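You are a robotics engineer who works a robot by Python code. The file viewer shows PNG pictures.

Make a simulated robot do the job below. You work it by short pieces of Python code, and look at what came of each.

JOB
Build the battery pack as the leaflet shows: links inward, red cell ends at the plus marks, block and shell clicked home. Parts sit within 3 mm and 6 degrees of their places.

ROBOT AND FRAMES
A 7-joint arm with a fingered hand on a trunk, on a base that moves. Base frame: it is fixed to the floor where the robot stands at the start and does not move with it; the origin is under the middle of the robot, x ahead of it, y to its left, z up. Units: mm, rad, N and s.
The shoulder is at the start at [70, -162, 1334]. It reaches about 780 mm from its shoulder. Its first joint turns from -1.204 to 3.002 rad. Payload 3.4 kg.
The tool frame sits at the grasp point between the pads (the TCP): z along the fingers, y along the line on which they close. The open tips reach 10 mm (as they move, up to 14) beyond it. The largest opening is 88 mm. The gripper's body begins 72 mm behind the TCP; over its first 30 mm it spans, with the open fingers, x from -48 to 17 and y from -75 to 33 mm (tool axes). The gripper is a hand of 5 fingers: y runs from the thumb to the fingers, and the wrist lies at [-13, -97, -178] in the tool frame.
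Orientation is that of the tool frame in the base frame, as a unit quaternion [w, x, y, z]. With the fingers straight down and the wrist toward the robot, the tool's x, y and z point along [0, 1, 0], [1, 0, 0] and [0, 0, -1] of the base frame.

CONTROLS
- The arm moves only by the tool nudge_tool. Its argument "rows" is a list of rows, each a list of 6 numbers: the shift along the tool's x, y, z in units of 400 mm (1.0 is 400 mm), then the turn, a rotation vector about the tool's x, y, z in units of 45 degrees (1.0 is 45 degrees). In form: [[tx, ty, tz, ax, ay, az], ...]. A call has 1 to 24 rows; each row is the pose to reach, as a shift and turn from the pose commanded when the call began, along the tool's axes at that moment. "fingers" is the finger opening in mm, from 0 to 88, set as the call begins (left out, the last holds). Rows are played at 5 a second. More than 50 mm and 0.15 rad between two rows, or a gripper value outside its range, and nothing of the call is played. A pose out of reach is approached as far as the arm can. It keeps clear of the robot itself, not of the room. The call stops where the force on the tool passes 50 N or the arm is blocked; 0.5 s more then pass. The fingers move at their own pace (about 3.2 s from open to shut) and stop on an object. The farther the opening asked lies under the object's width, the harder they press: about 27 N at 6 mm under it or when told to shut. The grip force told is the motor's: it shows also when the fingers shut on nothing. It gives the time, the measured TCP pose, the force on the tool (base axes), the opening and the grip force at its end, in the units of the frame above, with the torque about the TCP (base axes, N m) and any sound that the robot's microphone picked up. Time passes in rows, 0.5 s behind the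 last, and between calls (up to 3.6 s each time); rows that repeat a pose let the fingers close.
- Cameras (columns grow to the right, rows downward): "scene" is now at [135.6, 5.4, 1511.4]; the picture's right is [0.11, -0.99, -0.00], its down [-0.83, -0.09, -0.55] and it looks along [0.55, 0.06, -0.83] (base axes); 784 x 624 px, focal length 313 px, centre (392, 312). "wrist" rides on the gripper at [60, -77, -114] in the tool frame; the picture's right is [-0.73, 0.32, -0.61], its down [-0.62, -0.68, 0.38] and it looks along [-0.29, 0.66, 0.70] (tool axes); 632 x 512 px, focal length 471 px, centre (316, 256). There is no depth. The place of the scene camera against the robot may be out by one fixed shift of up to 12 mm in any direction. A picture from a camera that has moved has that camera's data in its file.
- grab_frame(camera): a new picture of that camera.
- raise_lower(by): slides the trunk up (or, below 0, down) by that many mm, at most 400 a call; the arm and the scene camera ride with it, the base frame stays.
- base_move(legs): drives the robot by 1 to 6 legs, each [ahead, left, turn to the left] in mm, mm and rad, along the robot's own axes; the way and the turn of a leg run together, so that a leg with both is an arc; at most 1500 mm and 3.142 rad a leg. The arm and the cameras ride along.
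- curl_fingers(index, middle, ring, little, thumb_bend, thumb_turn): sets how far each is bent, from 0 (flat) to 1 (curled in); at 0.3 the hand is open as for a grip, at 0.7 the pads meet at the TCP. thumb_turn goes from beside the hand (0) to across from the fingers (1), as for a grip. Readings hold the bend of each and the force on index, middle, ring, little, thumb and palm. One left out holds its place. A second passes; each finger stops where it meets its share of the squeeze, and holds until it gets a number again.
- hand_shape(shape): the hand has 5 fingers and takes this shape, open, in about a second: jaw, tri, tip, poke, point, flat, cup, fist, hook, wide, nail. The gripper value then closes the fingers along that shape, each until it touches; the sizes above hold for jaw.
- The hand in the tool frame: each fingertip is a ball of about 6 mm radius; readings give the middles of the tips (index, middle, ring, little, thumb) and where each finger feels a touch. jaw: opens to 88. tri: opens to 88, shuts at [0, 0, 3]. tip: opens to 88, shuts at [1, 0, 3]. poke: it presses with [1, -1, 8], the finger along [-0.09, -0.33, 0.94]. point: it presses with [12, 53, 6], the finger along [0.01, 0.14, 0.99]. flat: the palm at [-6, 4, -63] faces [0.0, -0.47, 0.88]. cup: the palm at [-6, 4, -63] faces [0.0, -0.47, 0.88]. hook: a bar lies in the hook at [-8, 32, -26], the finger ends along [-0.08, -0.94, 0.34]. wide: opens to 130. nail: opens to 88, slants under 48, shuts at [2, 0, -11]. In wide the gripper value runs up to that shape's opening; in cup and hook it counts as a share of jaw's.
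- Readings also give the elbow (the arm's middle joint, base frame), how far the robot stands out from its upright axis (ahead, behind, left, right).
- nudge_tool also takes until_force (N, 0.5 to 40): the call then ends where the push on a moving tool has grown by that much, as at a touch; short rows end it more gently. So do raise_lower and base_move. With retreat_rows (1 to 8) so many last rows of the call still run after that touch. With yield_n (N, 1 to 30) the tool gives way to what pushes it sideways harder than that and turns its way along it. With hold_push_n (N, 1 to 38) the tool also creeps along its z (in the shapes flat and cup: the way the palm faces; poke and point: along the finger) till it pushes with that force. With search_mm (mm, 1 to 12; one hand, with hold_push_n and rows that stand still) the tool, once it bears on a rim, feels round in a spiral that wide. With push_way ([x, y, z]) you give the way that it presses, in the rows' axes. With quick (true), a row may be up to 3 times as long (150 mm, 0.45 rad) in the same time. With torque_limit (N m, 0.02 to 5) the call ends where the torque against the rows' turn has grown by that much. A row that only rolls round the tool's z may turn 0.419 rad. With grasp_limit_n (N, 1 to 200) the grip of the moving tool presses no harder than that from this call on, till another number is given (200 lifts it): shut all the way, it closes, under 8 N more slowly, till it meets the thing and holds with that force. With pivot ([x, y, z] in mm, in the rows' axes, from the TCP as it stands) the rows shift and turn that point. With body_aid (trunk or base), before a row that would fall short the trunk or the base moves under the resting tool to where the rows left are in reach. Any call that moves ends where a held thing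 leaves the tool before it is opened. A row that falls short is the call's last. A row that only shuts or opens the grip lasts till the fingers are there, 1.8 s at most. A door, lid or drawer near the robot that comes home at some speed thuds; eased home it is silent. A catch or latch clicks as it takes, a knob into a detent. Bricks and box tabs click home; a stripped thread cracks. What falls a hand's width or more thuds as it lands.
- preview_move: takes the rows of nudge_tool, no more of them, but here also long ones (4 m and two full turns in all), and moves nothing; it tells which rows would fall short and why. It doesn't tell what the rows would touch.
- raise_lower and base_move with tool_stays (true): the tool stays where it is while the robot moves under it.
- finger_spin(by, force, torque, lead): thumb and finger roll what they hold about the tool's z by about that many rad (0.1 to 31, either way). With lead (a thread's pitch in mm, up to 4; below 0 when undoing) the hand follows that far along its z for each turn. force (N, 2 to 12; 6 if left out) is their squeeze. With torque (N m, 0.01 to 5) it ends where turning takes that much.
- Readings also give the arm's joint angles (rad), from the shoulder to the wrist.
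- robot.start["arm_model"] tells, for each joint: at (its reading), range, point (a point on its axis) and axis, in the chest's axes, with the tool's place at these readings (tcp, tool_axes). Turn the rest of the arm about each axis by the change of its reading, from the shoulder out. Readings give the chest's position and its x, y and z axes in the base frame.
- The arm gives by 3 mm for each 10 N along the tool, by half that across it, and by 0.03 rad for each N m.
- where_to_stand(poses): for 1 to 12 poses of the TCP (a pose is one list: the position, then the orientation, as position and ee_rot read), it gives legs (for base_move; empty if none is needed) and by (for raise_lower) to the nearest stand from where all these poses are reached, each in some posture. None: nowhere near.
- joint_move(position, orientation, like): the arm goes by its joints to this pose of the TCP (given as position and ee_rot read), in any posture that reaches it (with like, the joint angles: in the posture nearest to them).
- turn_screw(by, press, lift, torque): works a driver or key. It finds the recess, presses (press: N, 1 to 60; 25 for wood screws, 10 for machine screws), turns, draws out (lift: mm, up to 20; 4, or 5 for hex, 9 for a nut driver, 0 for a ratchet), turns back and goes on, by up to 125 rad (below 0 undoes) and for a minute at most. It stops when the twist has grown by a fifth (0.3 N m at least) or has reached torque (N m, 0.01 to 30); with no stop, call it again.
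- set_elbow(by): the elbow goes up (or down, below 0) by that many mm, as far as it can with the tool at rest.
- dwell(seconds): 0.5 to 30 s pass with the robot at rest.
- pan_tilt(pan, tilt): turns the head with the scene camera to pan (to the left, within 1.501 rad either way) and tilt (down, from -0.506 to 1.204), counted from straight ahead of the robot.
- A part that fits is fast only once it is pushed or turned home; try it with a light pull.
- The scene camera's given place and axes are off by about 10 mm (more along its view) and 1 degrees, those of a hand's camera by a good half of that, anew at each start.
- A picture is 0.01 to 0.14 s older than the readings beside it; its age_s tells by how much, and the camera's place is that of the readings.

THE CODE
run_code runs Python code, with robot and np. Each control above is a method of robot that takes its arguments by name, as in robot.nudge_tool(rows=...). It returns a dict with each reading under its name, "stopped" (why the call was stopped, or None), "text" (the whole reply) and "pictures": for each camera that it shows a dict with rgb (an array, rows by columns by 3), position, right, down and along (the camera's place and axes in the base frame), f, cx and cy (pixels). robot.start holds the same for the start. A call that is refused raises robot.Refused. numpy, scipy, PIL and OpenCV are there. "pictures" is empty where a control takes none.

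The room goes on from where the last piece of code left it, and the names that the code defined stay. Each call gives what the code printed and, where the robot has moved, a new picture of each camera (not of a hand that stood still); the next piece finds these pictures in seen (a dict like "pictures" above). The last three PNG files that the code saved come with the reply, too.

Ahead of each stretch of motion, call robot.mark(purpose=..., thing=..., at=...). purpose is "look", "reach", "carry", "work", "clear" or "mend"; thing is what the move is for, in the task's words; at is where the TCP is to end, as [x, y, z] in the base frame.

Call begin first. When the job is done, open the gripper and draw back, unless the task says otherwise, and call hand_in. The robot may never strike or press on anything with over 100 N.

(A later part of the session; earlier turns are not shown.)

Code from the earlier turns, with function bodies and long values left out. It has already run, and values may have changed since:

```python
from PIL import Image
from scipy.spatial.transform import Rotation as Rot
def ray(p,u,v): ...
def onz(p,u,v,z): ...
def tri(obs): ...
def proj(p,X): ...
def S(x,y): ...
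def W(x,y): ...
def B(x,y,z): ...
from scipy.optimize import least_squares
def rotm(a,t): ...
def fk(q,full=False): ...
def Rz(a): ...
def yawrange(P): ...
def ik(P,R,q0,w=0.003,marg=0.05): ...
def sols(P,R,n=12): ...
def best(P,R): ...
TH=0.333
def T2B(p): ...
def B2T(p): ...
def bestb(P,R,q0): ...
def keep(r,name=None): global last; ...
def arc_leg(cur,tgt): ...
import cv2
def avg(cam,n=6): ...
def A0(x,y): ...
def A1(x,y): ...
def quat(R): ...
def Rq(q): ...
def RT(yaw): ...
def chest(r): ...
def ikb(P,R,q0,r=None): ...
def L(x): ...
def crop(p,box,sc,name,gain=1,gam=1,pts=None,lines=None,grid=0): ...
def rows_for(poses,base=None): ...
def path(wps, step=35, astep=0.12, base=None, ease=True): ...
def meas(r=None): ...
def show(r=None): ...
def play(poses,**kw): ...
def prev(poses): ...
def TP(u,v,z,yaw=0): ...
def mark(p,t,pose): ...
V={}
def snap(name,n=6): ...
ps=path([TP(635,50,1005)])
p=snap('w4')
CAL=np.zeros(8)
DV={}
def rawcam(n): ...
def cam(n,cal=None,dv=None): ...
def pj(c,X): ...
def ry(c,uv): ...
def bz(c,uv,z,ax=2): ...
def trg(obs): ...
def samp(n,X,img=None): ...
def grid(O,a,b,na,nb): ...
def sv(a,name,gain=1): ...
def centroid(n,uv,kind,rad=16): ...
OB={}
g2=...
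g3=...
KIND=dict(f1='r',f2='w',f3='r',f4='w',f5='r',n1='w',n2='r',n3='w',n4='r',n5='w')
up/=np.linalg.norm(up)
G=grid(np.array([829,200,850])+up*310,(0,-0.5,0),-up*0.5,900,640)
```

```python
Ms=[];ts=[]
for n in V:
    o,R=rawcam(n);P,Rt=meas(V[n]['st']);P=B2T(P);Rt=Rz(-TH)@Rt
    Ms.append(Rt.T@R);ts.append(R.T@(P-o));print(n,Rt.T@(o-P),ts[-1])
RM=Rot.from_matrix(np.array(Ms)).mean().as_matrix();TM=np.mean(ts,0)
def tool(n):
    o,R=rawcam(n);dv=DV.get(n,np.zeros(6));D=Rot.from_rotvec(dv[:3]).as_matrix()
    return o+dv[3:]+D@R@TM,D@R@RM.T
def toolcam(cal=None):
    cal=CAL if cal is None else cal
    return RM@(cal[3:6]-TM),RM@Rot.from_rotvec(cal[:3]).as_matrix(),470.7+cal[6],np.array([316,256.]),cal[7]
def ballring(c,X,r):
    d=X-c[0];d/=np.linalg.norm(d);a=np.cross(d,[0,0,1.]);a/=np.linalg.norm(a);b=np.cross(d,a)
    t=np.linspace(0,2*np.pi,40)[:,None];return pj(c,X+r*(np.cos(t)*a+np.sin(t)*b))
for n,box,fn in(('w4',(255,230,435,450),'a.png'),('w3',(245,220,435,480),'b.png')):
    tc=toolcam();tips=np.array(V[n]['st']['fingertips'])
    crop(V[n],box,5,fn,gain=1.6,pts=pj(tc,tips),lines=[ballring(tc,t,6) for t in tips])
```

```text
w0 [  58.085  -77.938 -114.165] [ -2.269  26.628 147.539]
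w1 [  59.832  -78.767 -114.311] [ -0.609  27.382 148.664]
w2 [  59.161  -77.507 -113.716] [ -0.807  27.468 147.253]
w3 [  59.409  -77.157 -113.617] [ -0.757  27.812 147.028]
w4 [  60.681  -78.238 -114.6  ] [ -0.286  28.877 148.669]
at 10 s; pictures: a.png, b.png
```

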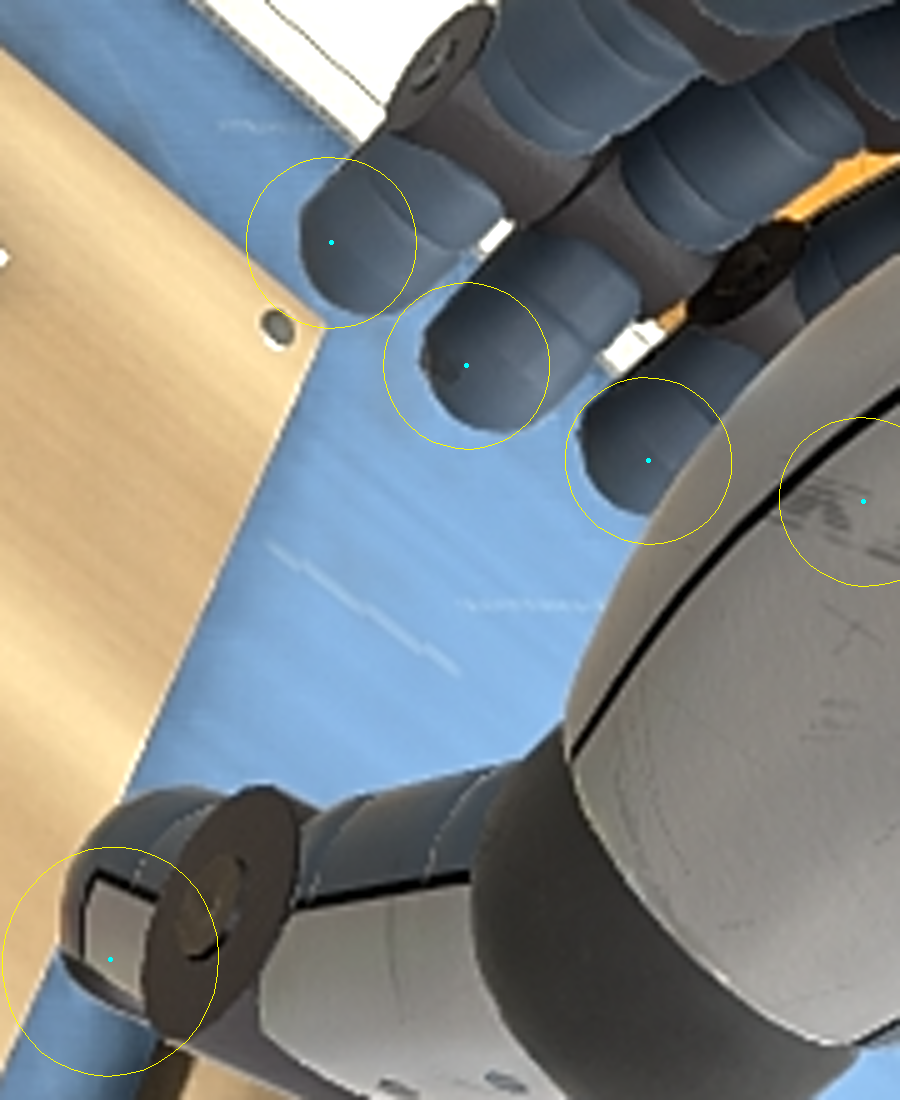

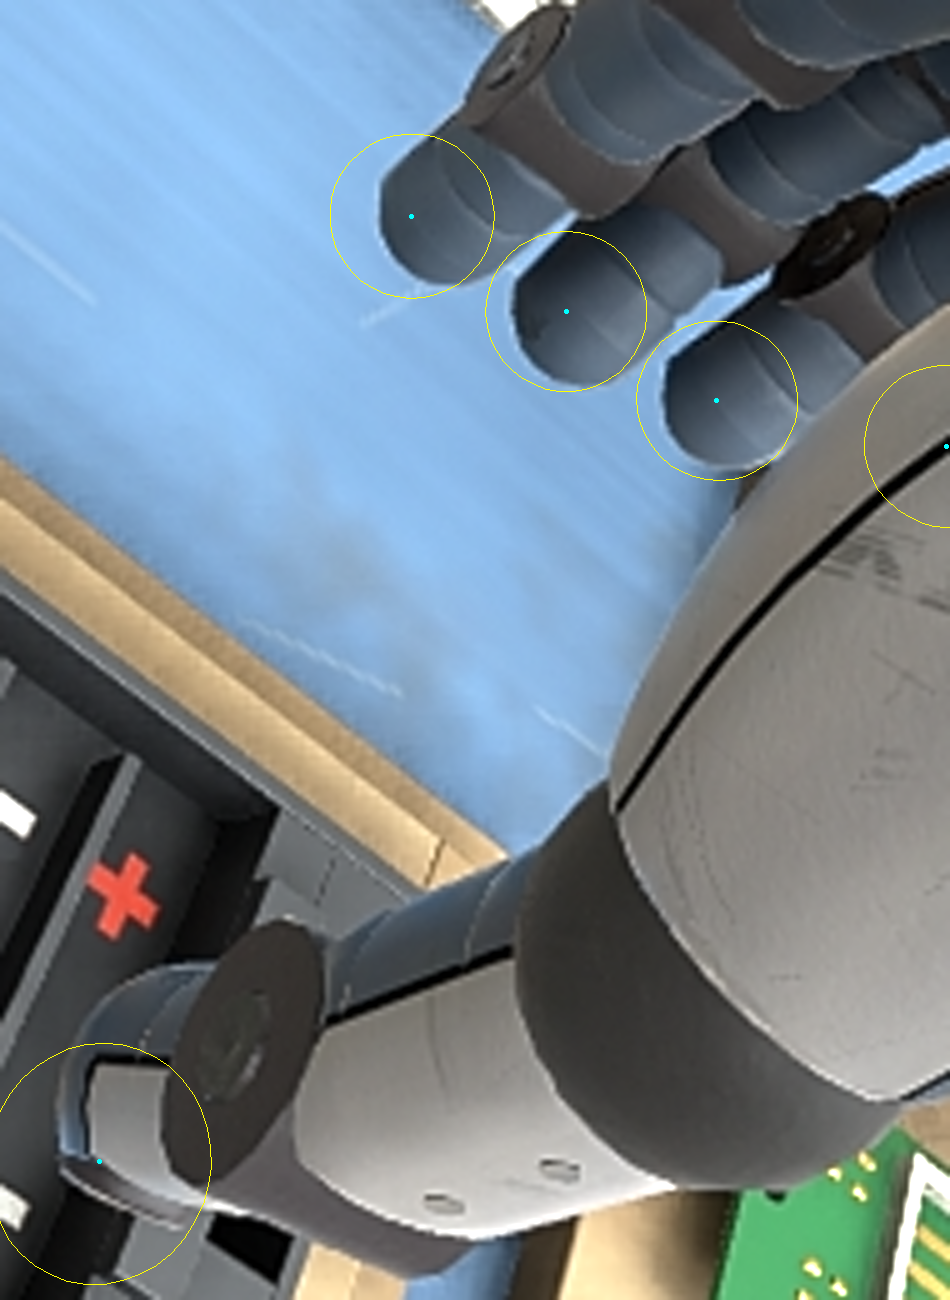

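```python
print(V['w4']['r'].keys())
def gray(n): return np.asarray(V[n]['rgb'],np.float32).mean(2)
HM=np.ones((512,632),np.float32)
cv2.fillPoly(HM,[np.array([(300,270),(325,220),(375,185),(470,150),(530,150),(632,185),(632,512),(225,512),(235,440),(255,385),(285,370)])],0)
HM[:4]=0;HM[-4:]=0;HM[:,:4]=0;HM[:,-4:]=0
def match_plane(tag,ref,others,O,a,b,na,nb,nf=60,hw=14,sr=14,q=0.05,thr=0.85,md=20):
    G=grid(O,a,b,na,nb);I={n:cv2.GaussianBlur(samp(n,G,gray(n)),(0,0),1.2) for n in[ref]+others}
    Mk={n:cv2.erode((samp(n,G,HM)>0.99).astype(np.uint8),np.ones((2*hw+7,2*hw+7),np.uint8),borderValue=0) for n in I}
    m=Mk[ref].copy();e=hw+sr+1;m[:e]=0;m[-e:]=0;m[:,:e]=0;m[:,-e:]=0
    m&=np.max([Mk[n] for n in others],0)
    fs=cv2.goodFeaturesToTrack(I[ref],nf,q,md,mask=m,blockSize=9)
    cnt=0
    if fs is None:return 0
    for i,(x,y) in enumerate(fs[:,0].astype(int)):
        T=I[ref][y-hw:y+hw+1,x-hw:x+hw+1];ob={ref:pj(ref,G[y,x])}
        for n in others:
            if not Mk[n][y,x]:continue
            c=cv2.matchTemplate(I[n][y-hw-sr:y+hw+sr+1,x-hw-sr:x+hw+sr+1],T,cv2.TM_CCOEFF_NORMED)
            j,k=np.unravel_index(c.argmax(),c.shape)
            if c[j,k]<thr or min(j,k)==0 or max(j,k)==2*sr:continue
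            g=np.array([c[j,k+1]-c[j,k-1],c[j+1,k]-c[j-1,k]])/2
            hxy=(c[j+1,k+1]-c[j+1,k-1]-c[j-1,k+1]+c[j-1,k-1])/4
            H=np.array([[c[j,k+1]+c[j,k-1]-2*c[j,k],hxy],[hxy,c[j+1,k]+c[j-1,k]-2*c[j,k]]])
            d=-np.linalg.solve(H,g)
            if np.abs(d).max()>1.2:continue
            ob[n]=pj(n,np.array(O)+(x+k-sr+d[0])*np.array(a)+(y+j-sr+d[1])*np.array(b))
        if len(ob)>1:OB[f'{tag}{i}']=ob;cnt+=1
    return cnt
LO=np.array([829,200,850])+up*310
print(match_plane('LFa','w3',['w1','w2','w4'],LO,(0,-0.5,0),-up*0.5,900,640))
for n in('w2','w3','w4','w1'):
    G=grid((850,230,843),(0,-0.5,0),(-0.5,0,0),1500,680);globals()['o_'+n]=samp(n,G)
sv(np.vstack([o_w2,o_w3]),'a.png');sv(np.vstack([o_w4,o_w1]),'b.png')
print({k:list(v) for k,v in OB.items() if 'w4' in v})
```

```text
dict_keys(['stopped', 'text', 'taken'])
17
{}
at 10 s; pictures: a.png, b.png
```

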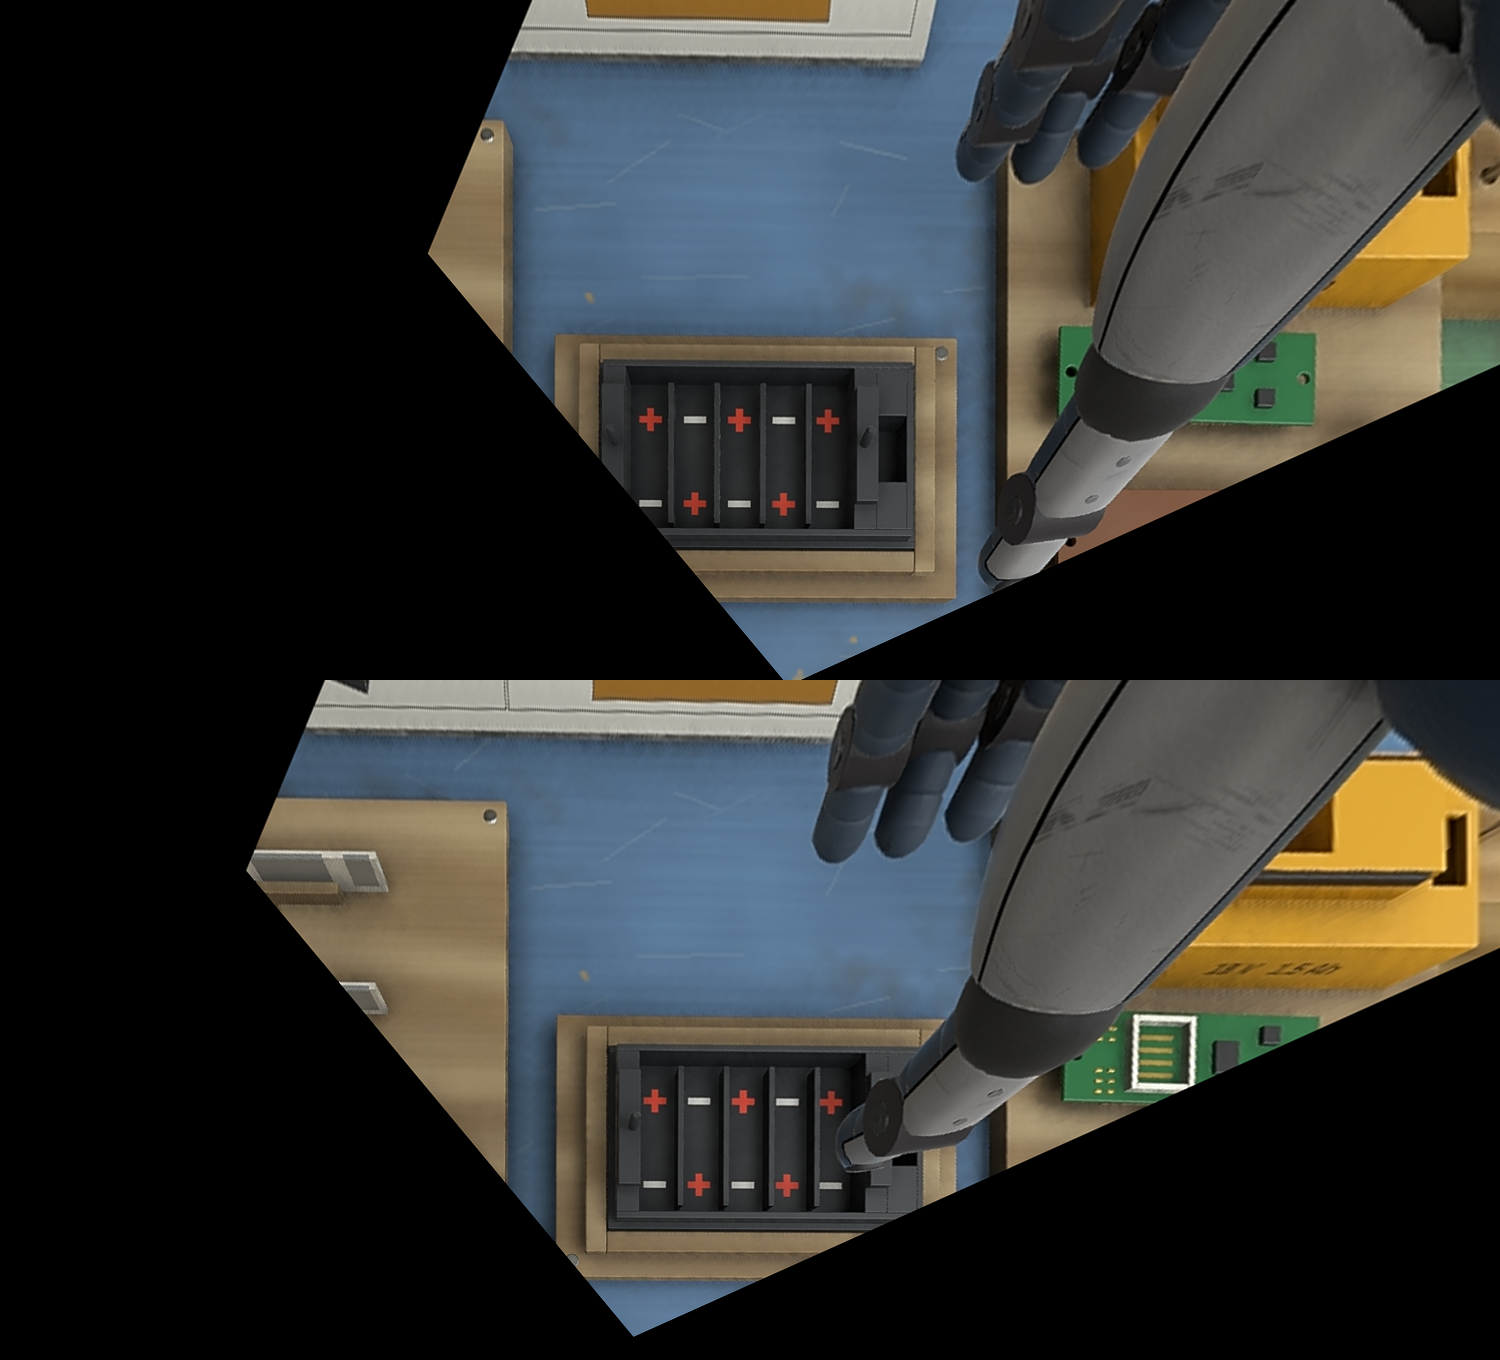

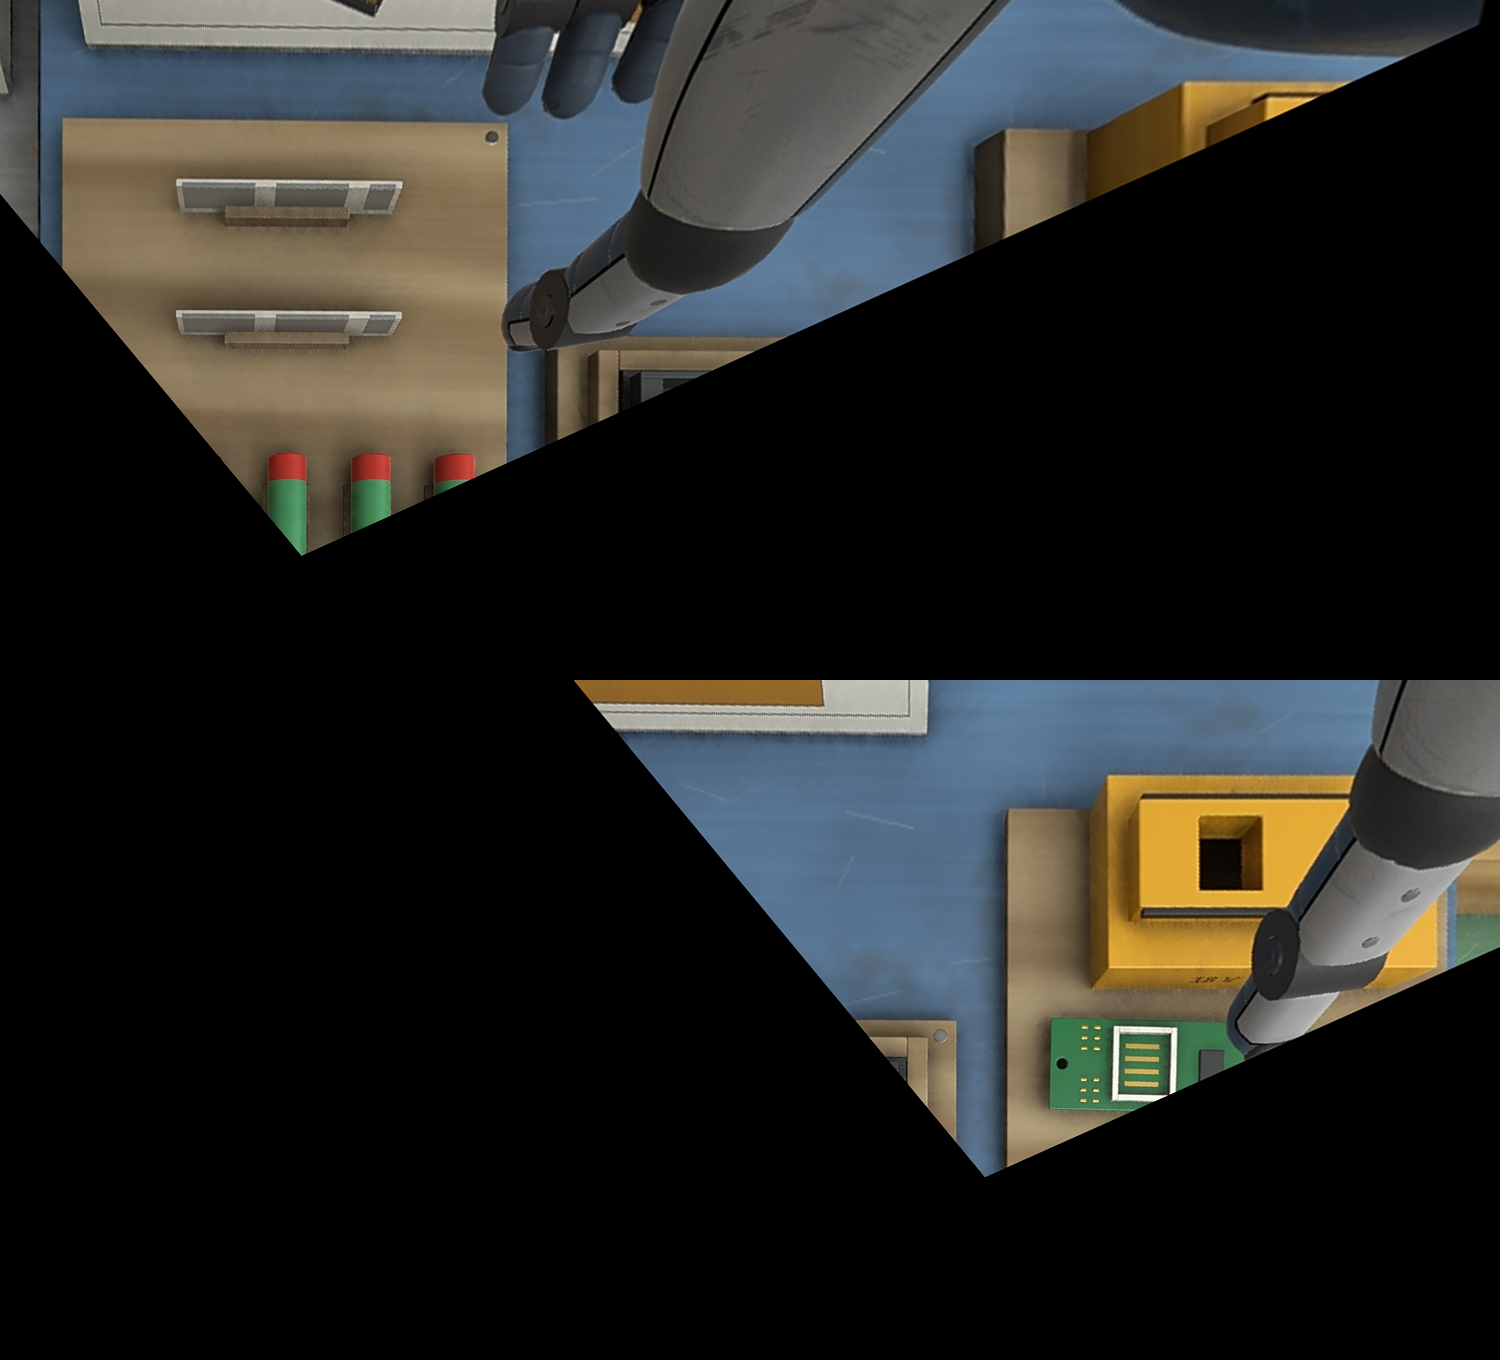

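```python
def c_(box,sc): return lambda x,y:np.array([box[0]+x/sc,box[1]+y/sc])
a2=c_((0,130),6);b2=c_((110,250),6);a3=c_((0,150),3)
for n,x,y in[('FLtop',a2(490,205),a3(521,404)),('FRtop',b2(732,206),a3(902,695)),('FRfloor',b2(670,243),a3(866,703)),('NRtop',b2(341,845),a3(765,1030)),('r1f',a2(636,407),a3(578,486)),('r1n',a2(105,920),a3(391,773)),('r4f',b2(533,125),a3(814,664)),('r4n',b2(147,674),a3(679,958)),('pinL',a2(180,320),a3(432,508))]:
    print(n,*trg({'w2':x,'w3':y}))
b4=c_((40,165),5)
print(trg({'w3':np.array([95.5,69]),'w4':b4(1083,581)}),trg({'w3':np.array([27.5,113]),'w4':b4(877,940)}),trg({'w3':np.array([85,86]),'w4':b4(1008,637)}))
ps=path([TP(678,84,925)])
mark('reach','link strip',ps[-1])
keep(robot.hand_shape(shape='tri'));show()
play(ps,fingers=22)
p=snap('w5');crop(p,(60,120,460,440),3,'a.png',gain=1.3)
```

```text
FLtop [652.459 -87.126 864.375] [0.1, 0.1]
FRtop [ 652.745 -192.158  862.127] [0.4, 0.3]
FRfloor [ 653.832 -191.983  847.838] [0.6, 0.5]
NRtop [ 579.79  -192.986  859.577] [0.0, 0.0]
r1f [ 649.064 -106.945  857.999] [0.4, 0.3]
r1n [ 583.295 -106.9    858.117] [0.1, 0.1]
r4f [ 648.838 -171.836  857.329] [0.6, 0.5]
r4n [ 583.262 -171.675  857.34 ] [0.4, 0.4]
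pinL [615.519 -82.925 881.928] [1.0, 0.9]
(array([745.148,  34.683, 862.802]), [0.3, 0.3]) (array([684.309,  35.054, 863.451]), [0.5, 0.5]) (array([741.705,  35.345, 846.637]), [0.8, 0.8])
t 10.7 stopped None | TCP [ 635.1   49.1 1003.6] cmd [ 635.   50. 1005.] yaw 0.0 z [ 0.  0. -1.] | F [-0.3  0.2 -0.6] M [ 0.02 -0.02  0.01] | w 86.5 0.1 [0.0, 0.0, 0.1, 0.1, 0.1, 0.1]
  q [1.395, 0.648, -2.014, 2.271, 0.443, -1.417, 1.883] tips [[8.0, 50.5, 2.3], [-6.7, 49.4, 2.6], [-20.5, -6.2, -43.5], [-31.5, -7.7, -47.8], [-0.6, -49.5, 2.9]] chest [ 227.1  118.2 1331.5]
t 12.0 stopped None | TCP [677.4  85.  924.3] cmd [678.  84. 925.] yaw 0.0 z [ 0.  0. -1.] | F [ 0.4 -0.   0.5] M [ 0.03 -0.01 -0.02] | w 24.0 12.1 [0.0, 0.0, 0.0, 0.0, 0.1, 0.0]
  q [1.285, 0.442, -2.086, 1.887, 0.38, -1.225, 1.93] tips [[7.8, 12.9, 1.8], [-6.6, 15.3, 0.8], [-21.3, -5.8, -46.9], [-30.6, -7.4, -52.4], [0.5, -10.2, -0.4]] chest [ 227.4  118.4 1331.3]
   joints allow a turn about the tool's z of [1.745, -3.316]
at 12 s; pictures: scene, wrist, a.png
```

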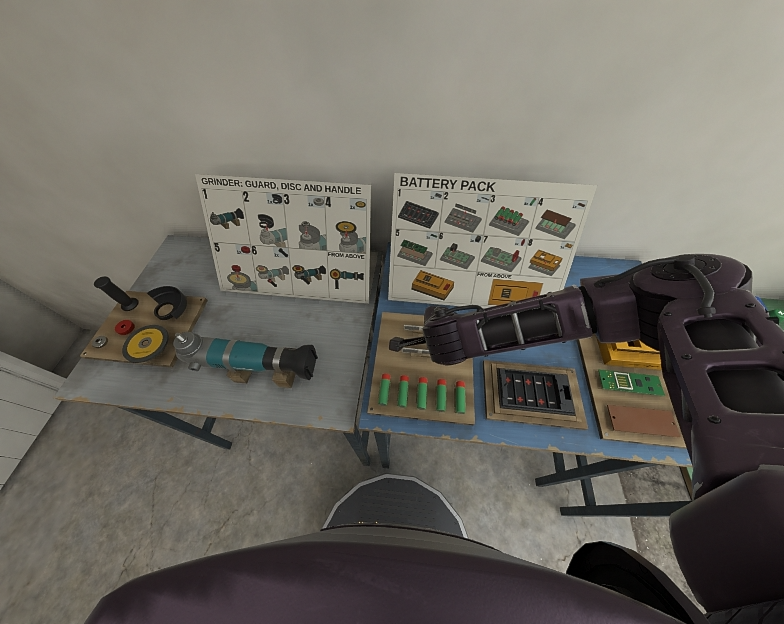

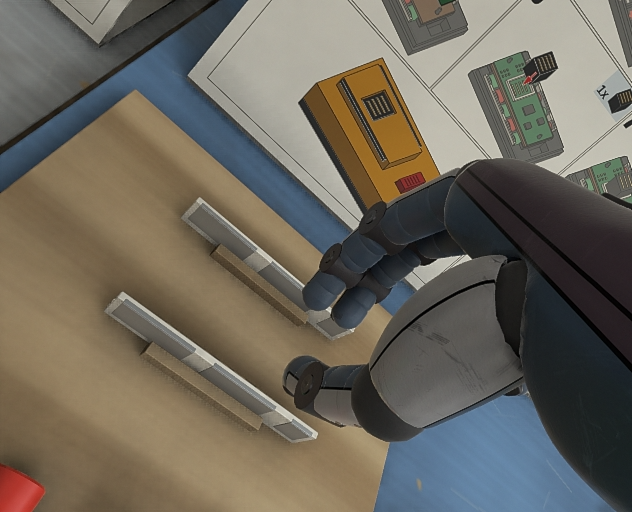

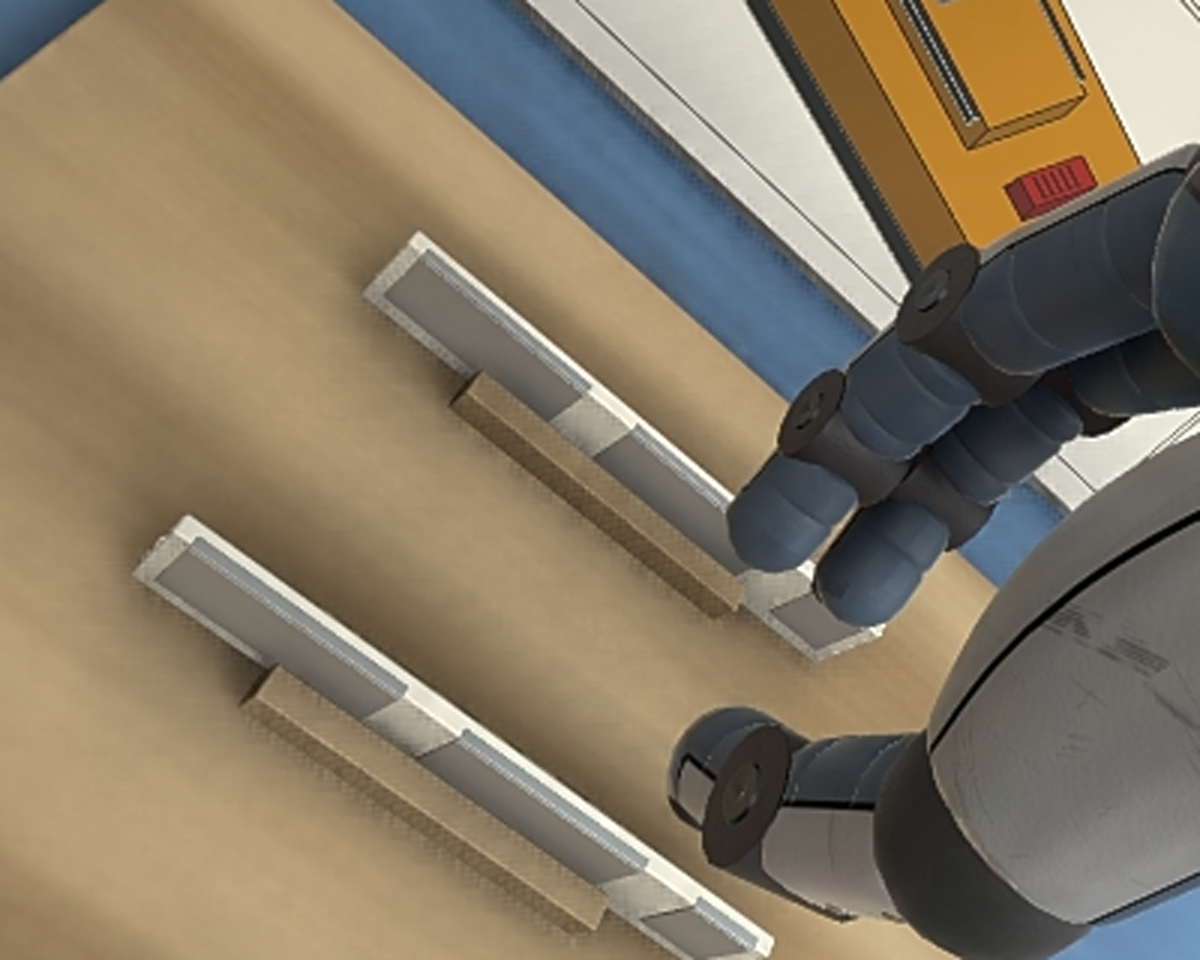

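```python
keep(robot.dwell(seconds=0.5));show();print(last['bend'])
old=V['w5'];p=snap('w5');print(old['position'],p['position'],old['along'],p['along'])
tc=toolcam();tips=np.array(last['fingertips'])
crop(p,(260,240,400,440),6,'a.png',gain=1.6,pts=pj(tc,tips),lines=[ballring(tc,t,6) for t in tips])
crop(p,(90,180,370,460),5,'b.png',gain=1.1)
crop(V['w3'],(0,0,200,150),6,'c.png')
```

```text
t 12.6 stopped None | TCP [677.2  85.4 924.2] cmd [678.  84. 925.] yaw 0.0 z [ 0.  0. -1.] | F [-0.5 -0.2 -0.1] M [ 0.01 -0.    0.  ] | w 20.5 0.1 [0.0, 0.0, 0.0, 0.0, 0.1, 0.1]
  q [1.285, 0.442, -2.086, 1.887, 0.379, -1.227, 1.93] tips [[6.4, 15.9, 2.7], [-7.4, 16.4, 2.8], [-20.8, -5.5, -46.4], [-31.3, -6.8, -52.4], [-0.5, -16.6, 2.2]] chest [ 227.3  118.5 1331.3]
   mean force [0.51, -0.03, -0.12]
[0.6, 0.61, 0.95, 0.96, 0.6, 1.0]
[ 518.6  333.4 1039.4] [ 518.2  333.5 1039.3] [ 0.716 -0.06  -0.695] [ 0.717 -0.059 -0.695]
at 13 s; pictures: scene, wrist, a.png, b.png, c.png
```

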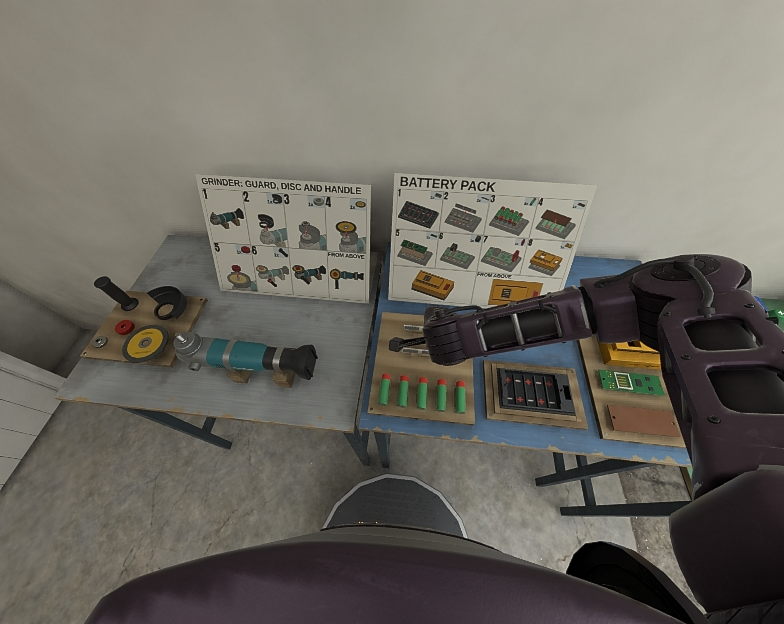

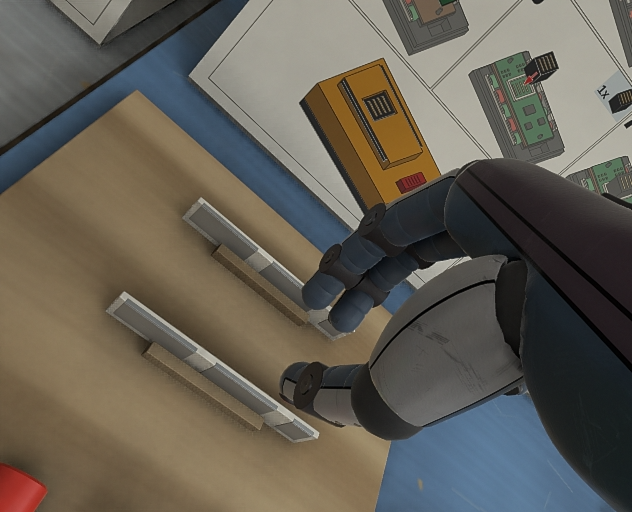

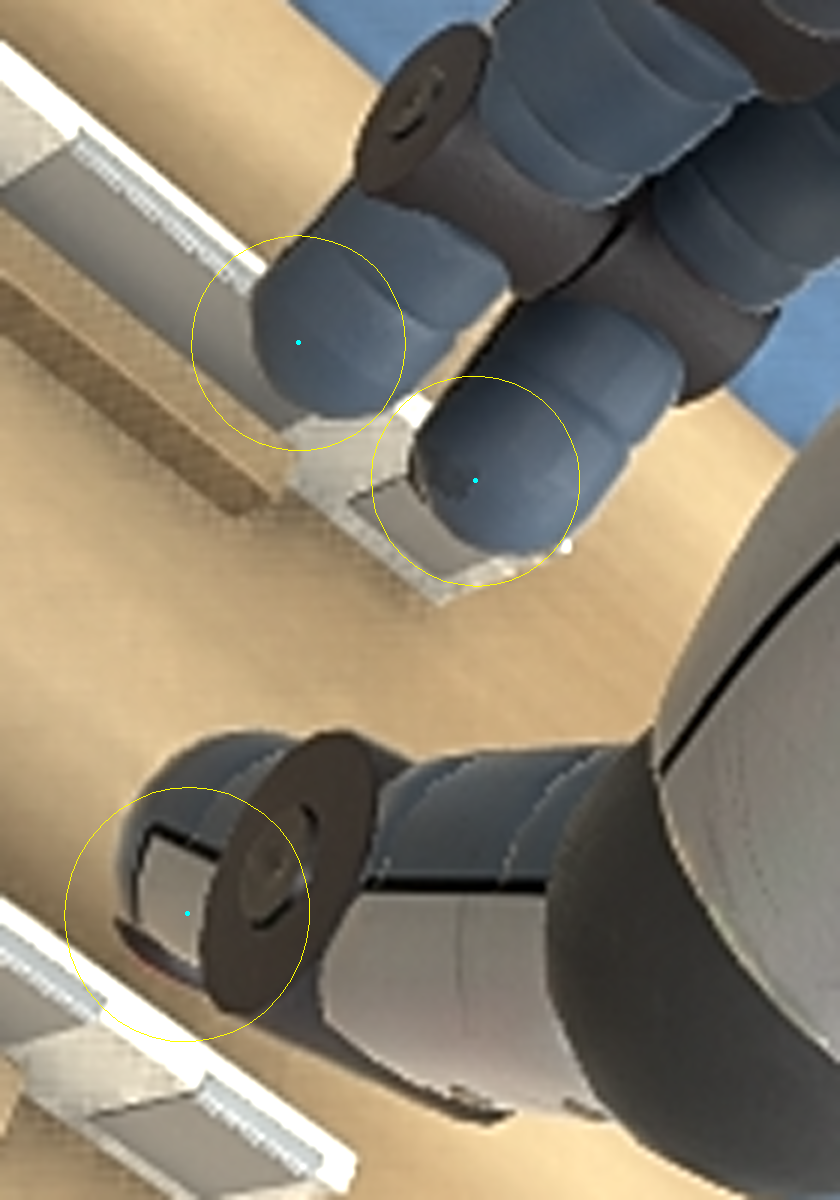

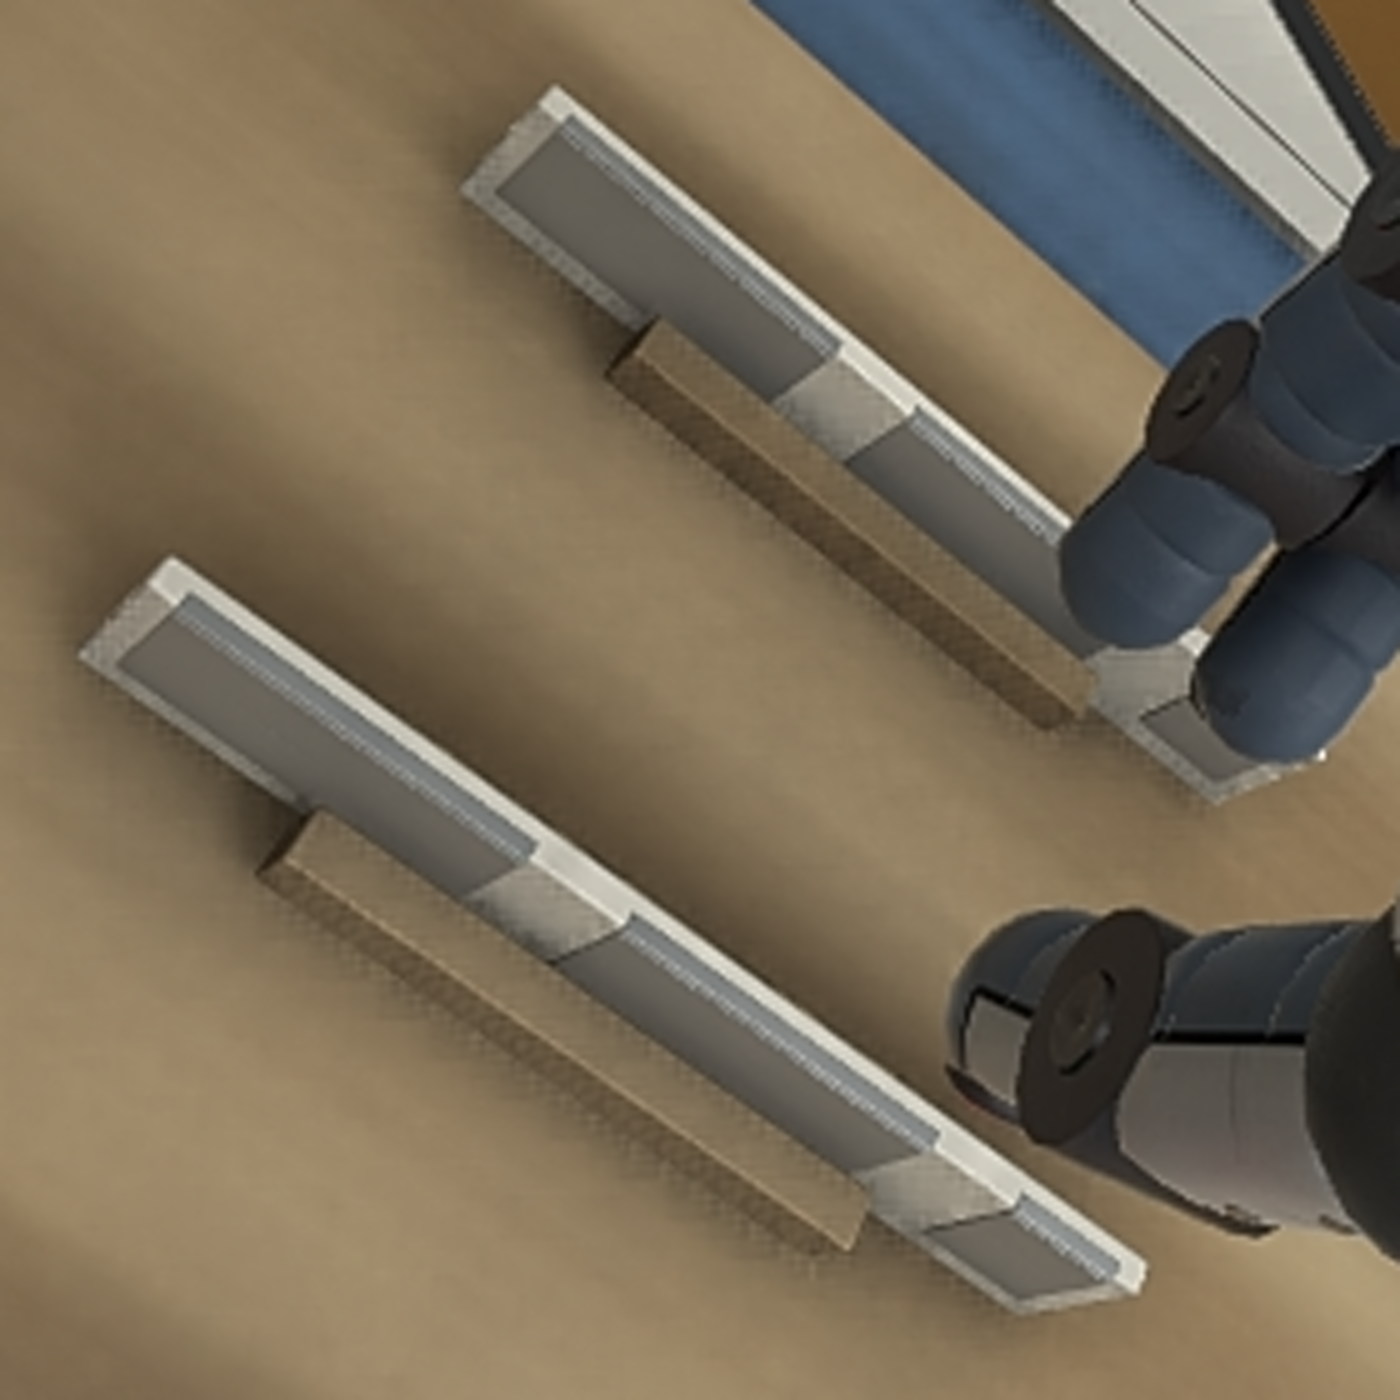

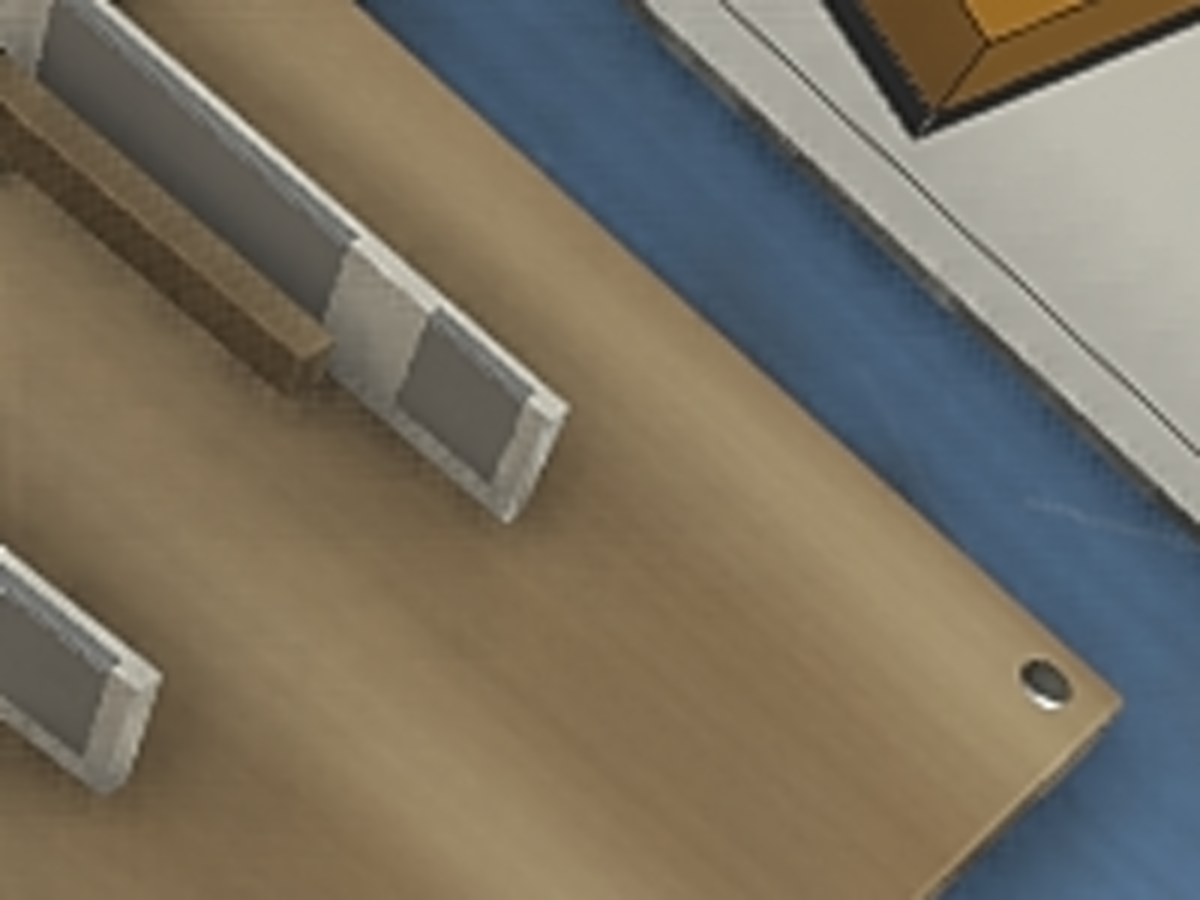

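```python
b5=c_((90,180),5);c3=c_((0,0),6)
OB.update({
's2_tlb':{'w4':b4(112,383),'w5':b5(170,556)},
's2_tlf':{'w4':b4(95,403),'w5':b5(146,584)},
's2_blf':{'w4':b4(62,466),'w5':b5(79,656)},
's2_trb':{'w4':b4(877,940),'w5':b5(1148,1269),'w3':c3(164,678)},
's2_brf':{'w4':b4(799,991),'w5':b5(1020,1314),'w3':c3(109,797)},
's1_tlb':{'w4':b4(446,61),'w5':b5(557,84)},
's1_tlf':{'w4':b4(431,77),'w5':b5(538,103)},
's1_blf':{'w4':b4(388,146),'w5':b5(461,189)},
's1_trb':{'w4':b4(1083,581),'w3':c3(571,405)},
's1_brf':{'w4':b4(1008,637),'w5':b5(1217,804),'w3':c3(510,522)},
'h2_tl':{'w4':b4(210,609),'w5':b5(285,851)},
'h2_tr':{'w4':b4(647,920),'w5':b5(850,1249)},
'h1_tl':{'w4':b4(517,267),'w5':b5(633,348)},
'h1_tr':{'w4':b4(885,557),'w3':c3(302,364)},
'brdFR':{'w3':c3(1124,704),'w4':np.array([255+328/5,230+322/5])},
'scrFR':{'w3':c3(1046,682),'w4':np.array([255+278/5,230+327/5]),'w2':np.array([103,5.2])},
'lfc':{'w3':c3(918,141),'w4':np.array([284,201.3])},
})
print(match_plane('LFb','w4',['w5'],LO,(0,-0.5,0),-up*0.5,900,640,nf=25))
from scipy.sparse import lil_matrix
FLAT=[[k for k in KIND]]
TIPOBS=[]
def BA(free_t=False,sp=0.4,sr=0.001,verbose=True):
    global CAL,XP
    names=sorted({n for o in OB.values() for n in o});keys=list(OB)
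    X0=np.array([trg(OB[k])[0] for k in keys])
    idx={n:([i for i,k in enumerate(keys) if n in OB[k]]) for n in names}
    uv={n:np.array([OB[keys[i]][n] for i in idx[n]]) for n in names}
    wt={n:np.array([1/0.15 if keys[i] in KIND else 1/0.25 if keys[i][:2]=='LF' else 1/0.4 for i in idx[n]])[:,None] for n in names}
    fl=[[keys.index(k) for k in g] for g in FLAT]
    nv=len(names)
    def f(x):
        cal=x[:8];dv=x[8:8+6*nv].reshape(nv,6);X=x[8+6*nv:].reshape(-1,3)
        r=[((pj(cam(n,cal,dv[j]),X[idx[n]])-uv[n])*wt[n]).ravel() for j,n in enumerate(names)]
        r+=[(X[g,2]-X[g,2].mean())/0.05 for g in fl]
        r+=[(dv[:,:3]/sr).ravel(),(dv[:,3:]/sp).ravel(),cal/np.array([.01,.01,.01,4,4,4,2,0.01])]
        for T,u,sg in TIPOBS:r.append((pj(toolcam(cal),T)-u)/sg)
        return np.concatenate(r)
    x0=np.r_[CAL,np.concatenate([DV.get(n,np.zeros(6)) for n in names]),X0.ravel()]
    o=least_squares(f,x0,loss='soft_l1',f_scale=2,x_scale='jac',max_nfev=25)
    CAL=o.x[:8]
    for j,n in enumerate(names):DV[n]=o.x[8+6*j:14+6*j]
    XP=dict(zip(keys,o.x[8+6*nv:].reshape(-1,3)))
    sd=np.sqrt(np.diag(np.linalg.inv(o.jac.T@o.jac)))
    print('CAL',CAL.round(4).tolist(),'sd',sd[:8].round(4).tolist(),'shift in tool',RM@CAL[3:6])
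    if verbose:
        for n in names:print(n,(DV[n][:3]*1000).round(1),DV[n][3:].round(2),'rms',np.sqrt(np.mean((pj(n,np.array([XP[keys[i]] for i in idx[n]]))-uv[n])**2)).round(2))
BA()
for k in OB:
    if k[:2]!='LF':print(k,XP[k].round(1),trg(OB[k])[1])
```

```text
24
CAL [0.0003, 0.0087, -0.0032, 0.1436, 0.1147, -0.0788, -0.3999, -0.0009] sd [0.0037, 0.0033, 0.0017, 3.9987, 3.9987, 3.999, 1.719, 0.0029] shift in tool [-0.153 -0.084 -0.098]
w1 [ 0.   0.  -0.4] [ 0.19 -0.07 -0.21] rms 0.04
w2 [ 0.2 -0.6 -0.6] [-0.06  0.02  0.14] rms 0.05
w3 [-0.3  0.   1.2] [-0.2   0.2   0.27] rms 0.11
w4 [-0.5  0.7 -0.6] [-0.   -0.19 -0.15] rms 0.11
w5 [ 0.5 -0.2  0.4] [ 0.08  0.04 -0.05] rms 0.06
f1 [637.5 -98.3 850.8] [0.0, 0.0]
f2 [ 637.5 -119.8  850.8] [0.0, 0.0]
f3 [ 637.3 -141.5  850.8] [0.0, 0.0]
f4 [ 637.3 -163.1  850.8] [0.0, 0.0]
f5 [ 637.1 -184.7  850.8] [0.0, 0.0]
n1 [596.7 -98.1 850.8] [0.0, 0.0]
n2 [ 596.6 -119.8  850.8] [0.0, 0.0]
n3 [ 596.5 -141.3  850.8] [0.0, 0.0]
n4 [ 596.4 -162.9  850.8] [0.0, 0.0]
n5 [ 596.3 -184.3  850.8] [0.0, 0.0]
s2_tlb [684.6 137.  865.8] [0.1, 0.1]
s2_tlf [682.6 137.  863.8] [0.1, 0.1]
s2_blf [682.7 136.6 846.2] [0.1, 0.2]
s2_trb [684.2  32.7 865.4] [0.1, 0.4, 0.2]
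s2_brf [681.8  32.9 847.4] [0.1, 0.1, 0.2]
s1_tlb [744.7 136.7 866.6] [0.1, 0.1]
s1_tlf [742.7 136.8 865. ] [0.2, 0.3]
s1_blf [743.3 136.5 846.6] [0.1, 0.1]
s1_trb [744.1  32.7 866.6] [0.3, 0.3]
s1_brf [741.7  32.6 848.3] [0.2, 0.2, 0.2]
h2_tl [677.1 114.7 850.7] [0.1, 0.1]
h2_tr [675.2  55.  853.7] [0.1, 0.1]
h1_tl [737.  114.7 852.4] [0.2, 0.2]
h1_tr [735.4  54.9 853.9] [0.4, 0.5]
brdFR [787.9 -25.3 846.7] [0.5, 0.5]
scrFR [779.7 -17.1 848.1] [0.2, 0.1, 0.1]
lfc [835.9  41.5 851.6] [0.2, 0.1]
at 13 s; pictures: none, as the robot has not moved
```

```python
TIPOBS=[]
for n,f,obs in(('w3',c_((245,220),5),{0:(455,203),1:(590,303),2:(740,391),4:(182,1095)}),('w4',c_((255,230),5),{0:(382,235),1:(502,352),2:(660,435),4:(180,905)}),('w5',c_((260,240),6),{0:(355,315),1:(520,452),4:(243,860)})):
    for i,u in obs.items():TIPOBS.append((np.array(V[n]['st']['fingertips'][i]),f(*u),3.0))
BA()
print([ (pj(toolcam(),T)-u).round(1).tolist() for T,u,_ in TIPOBS])
for k in OB:
    if k[:2]!='LF':print(k,XP[k].round(1))
tc=toolcam();tips=np.array(V['w2']['st']['fingertips'])
crop(V['w2'],(225,200,435,512),4,'a.png',gain=1.6,pts=pj(tc,tips),lines=[ballring(tc,t,6) for t in tips])
```

```text
CAL [0.0002, 0.0085, -0.0032, -4.581, 0.7207, -6.713, -0.6999, -0.001] sd [0.0036, 0.0032, 0.0017, 0.6095, 0.791, 2.0305, 1.7315, 0.0029] shift in tool [ 4.823 -6.379 -1.617]
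w1 [ 0.   0.  -0.4] [ 0.18 -0.07 -0.22] rms 0.04
w2 [ 0.2 -0.6 -0.6] [-0.05  0.02  0.15] rms 0.05
w3 [-0.3 -0.   1.2] [-0.2   0.19  0.27] rms 0.11
w4 [-0.5  0.7 -0.6] [ 0.02 -0.19 -0.16] rms 0.11
w5 [ 0.5 -0.2  0.4] [ 0.05  0.05 -0.04] rms 0.06
[[-1.0, 0.6], [1.2, -0.9], [0.0, -1.3], [-2.3, 0.7], [-1.9, -1.2], [-0.4, -0.8], [2.7, 0.9], [-0.7, 0.2], [-0.2, 1.0], [0.1, 0.3], [2.3, 0.1]]
f1 [631.1 -93.2 852.4]
f2 [ 631.1 -114.8  852.4]
f3 [ 630.9 -136.5  852.4]
f4 [ 630.9 -158.1  852.4]
f5 [ 630.6 -179.7  852.4]
n1 [590.3 -93.1 852.4]
n2 [ 590.1 -114.7  852.4]
n3 [ 590.1 -136.2  852.4]
n4 [ 589.9 -157.9  852.4]
n5 [ 589.9 -179.2  852.4]
s2_tlb [678.2 142.  867.4]
s2_tlf [676.2 142.  865.4]
s2_blf [676.3 141.7 847.8]
s2_trb [677.7  37.8 867. ]
s2_brf [675.4  37.9 849. ]
s1_tlb [738.2 141.7 868.2]
s1_tlf [736.3 141.8 866.6]
s1_blf [736.8 141.5 848.2]
s1_trb [737.6  37.7 868.2]
s1_brf [735.2  37.7 849.9]
h2_tl [670.7 119.7 852.3]
h2_tr [668.7  60.  855.3]
h1_tl [730.6 119.7 854. ]
h1_tr [728.9  59.9 855.5]
brdFR [781.4 -20.3 848.3]
scrFR [773.2 -12.1 849.7]
lfc [829.4  46.6 853.2]
at 13 s; pictures: a.png
```

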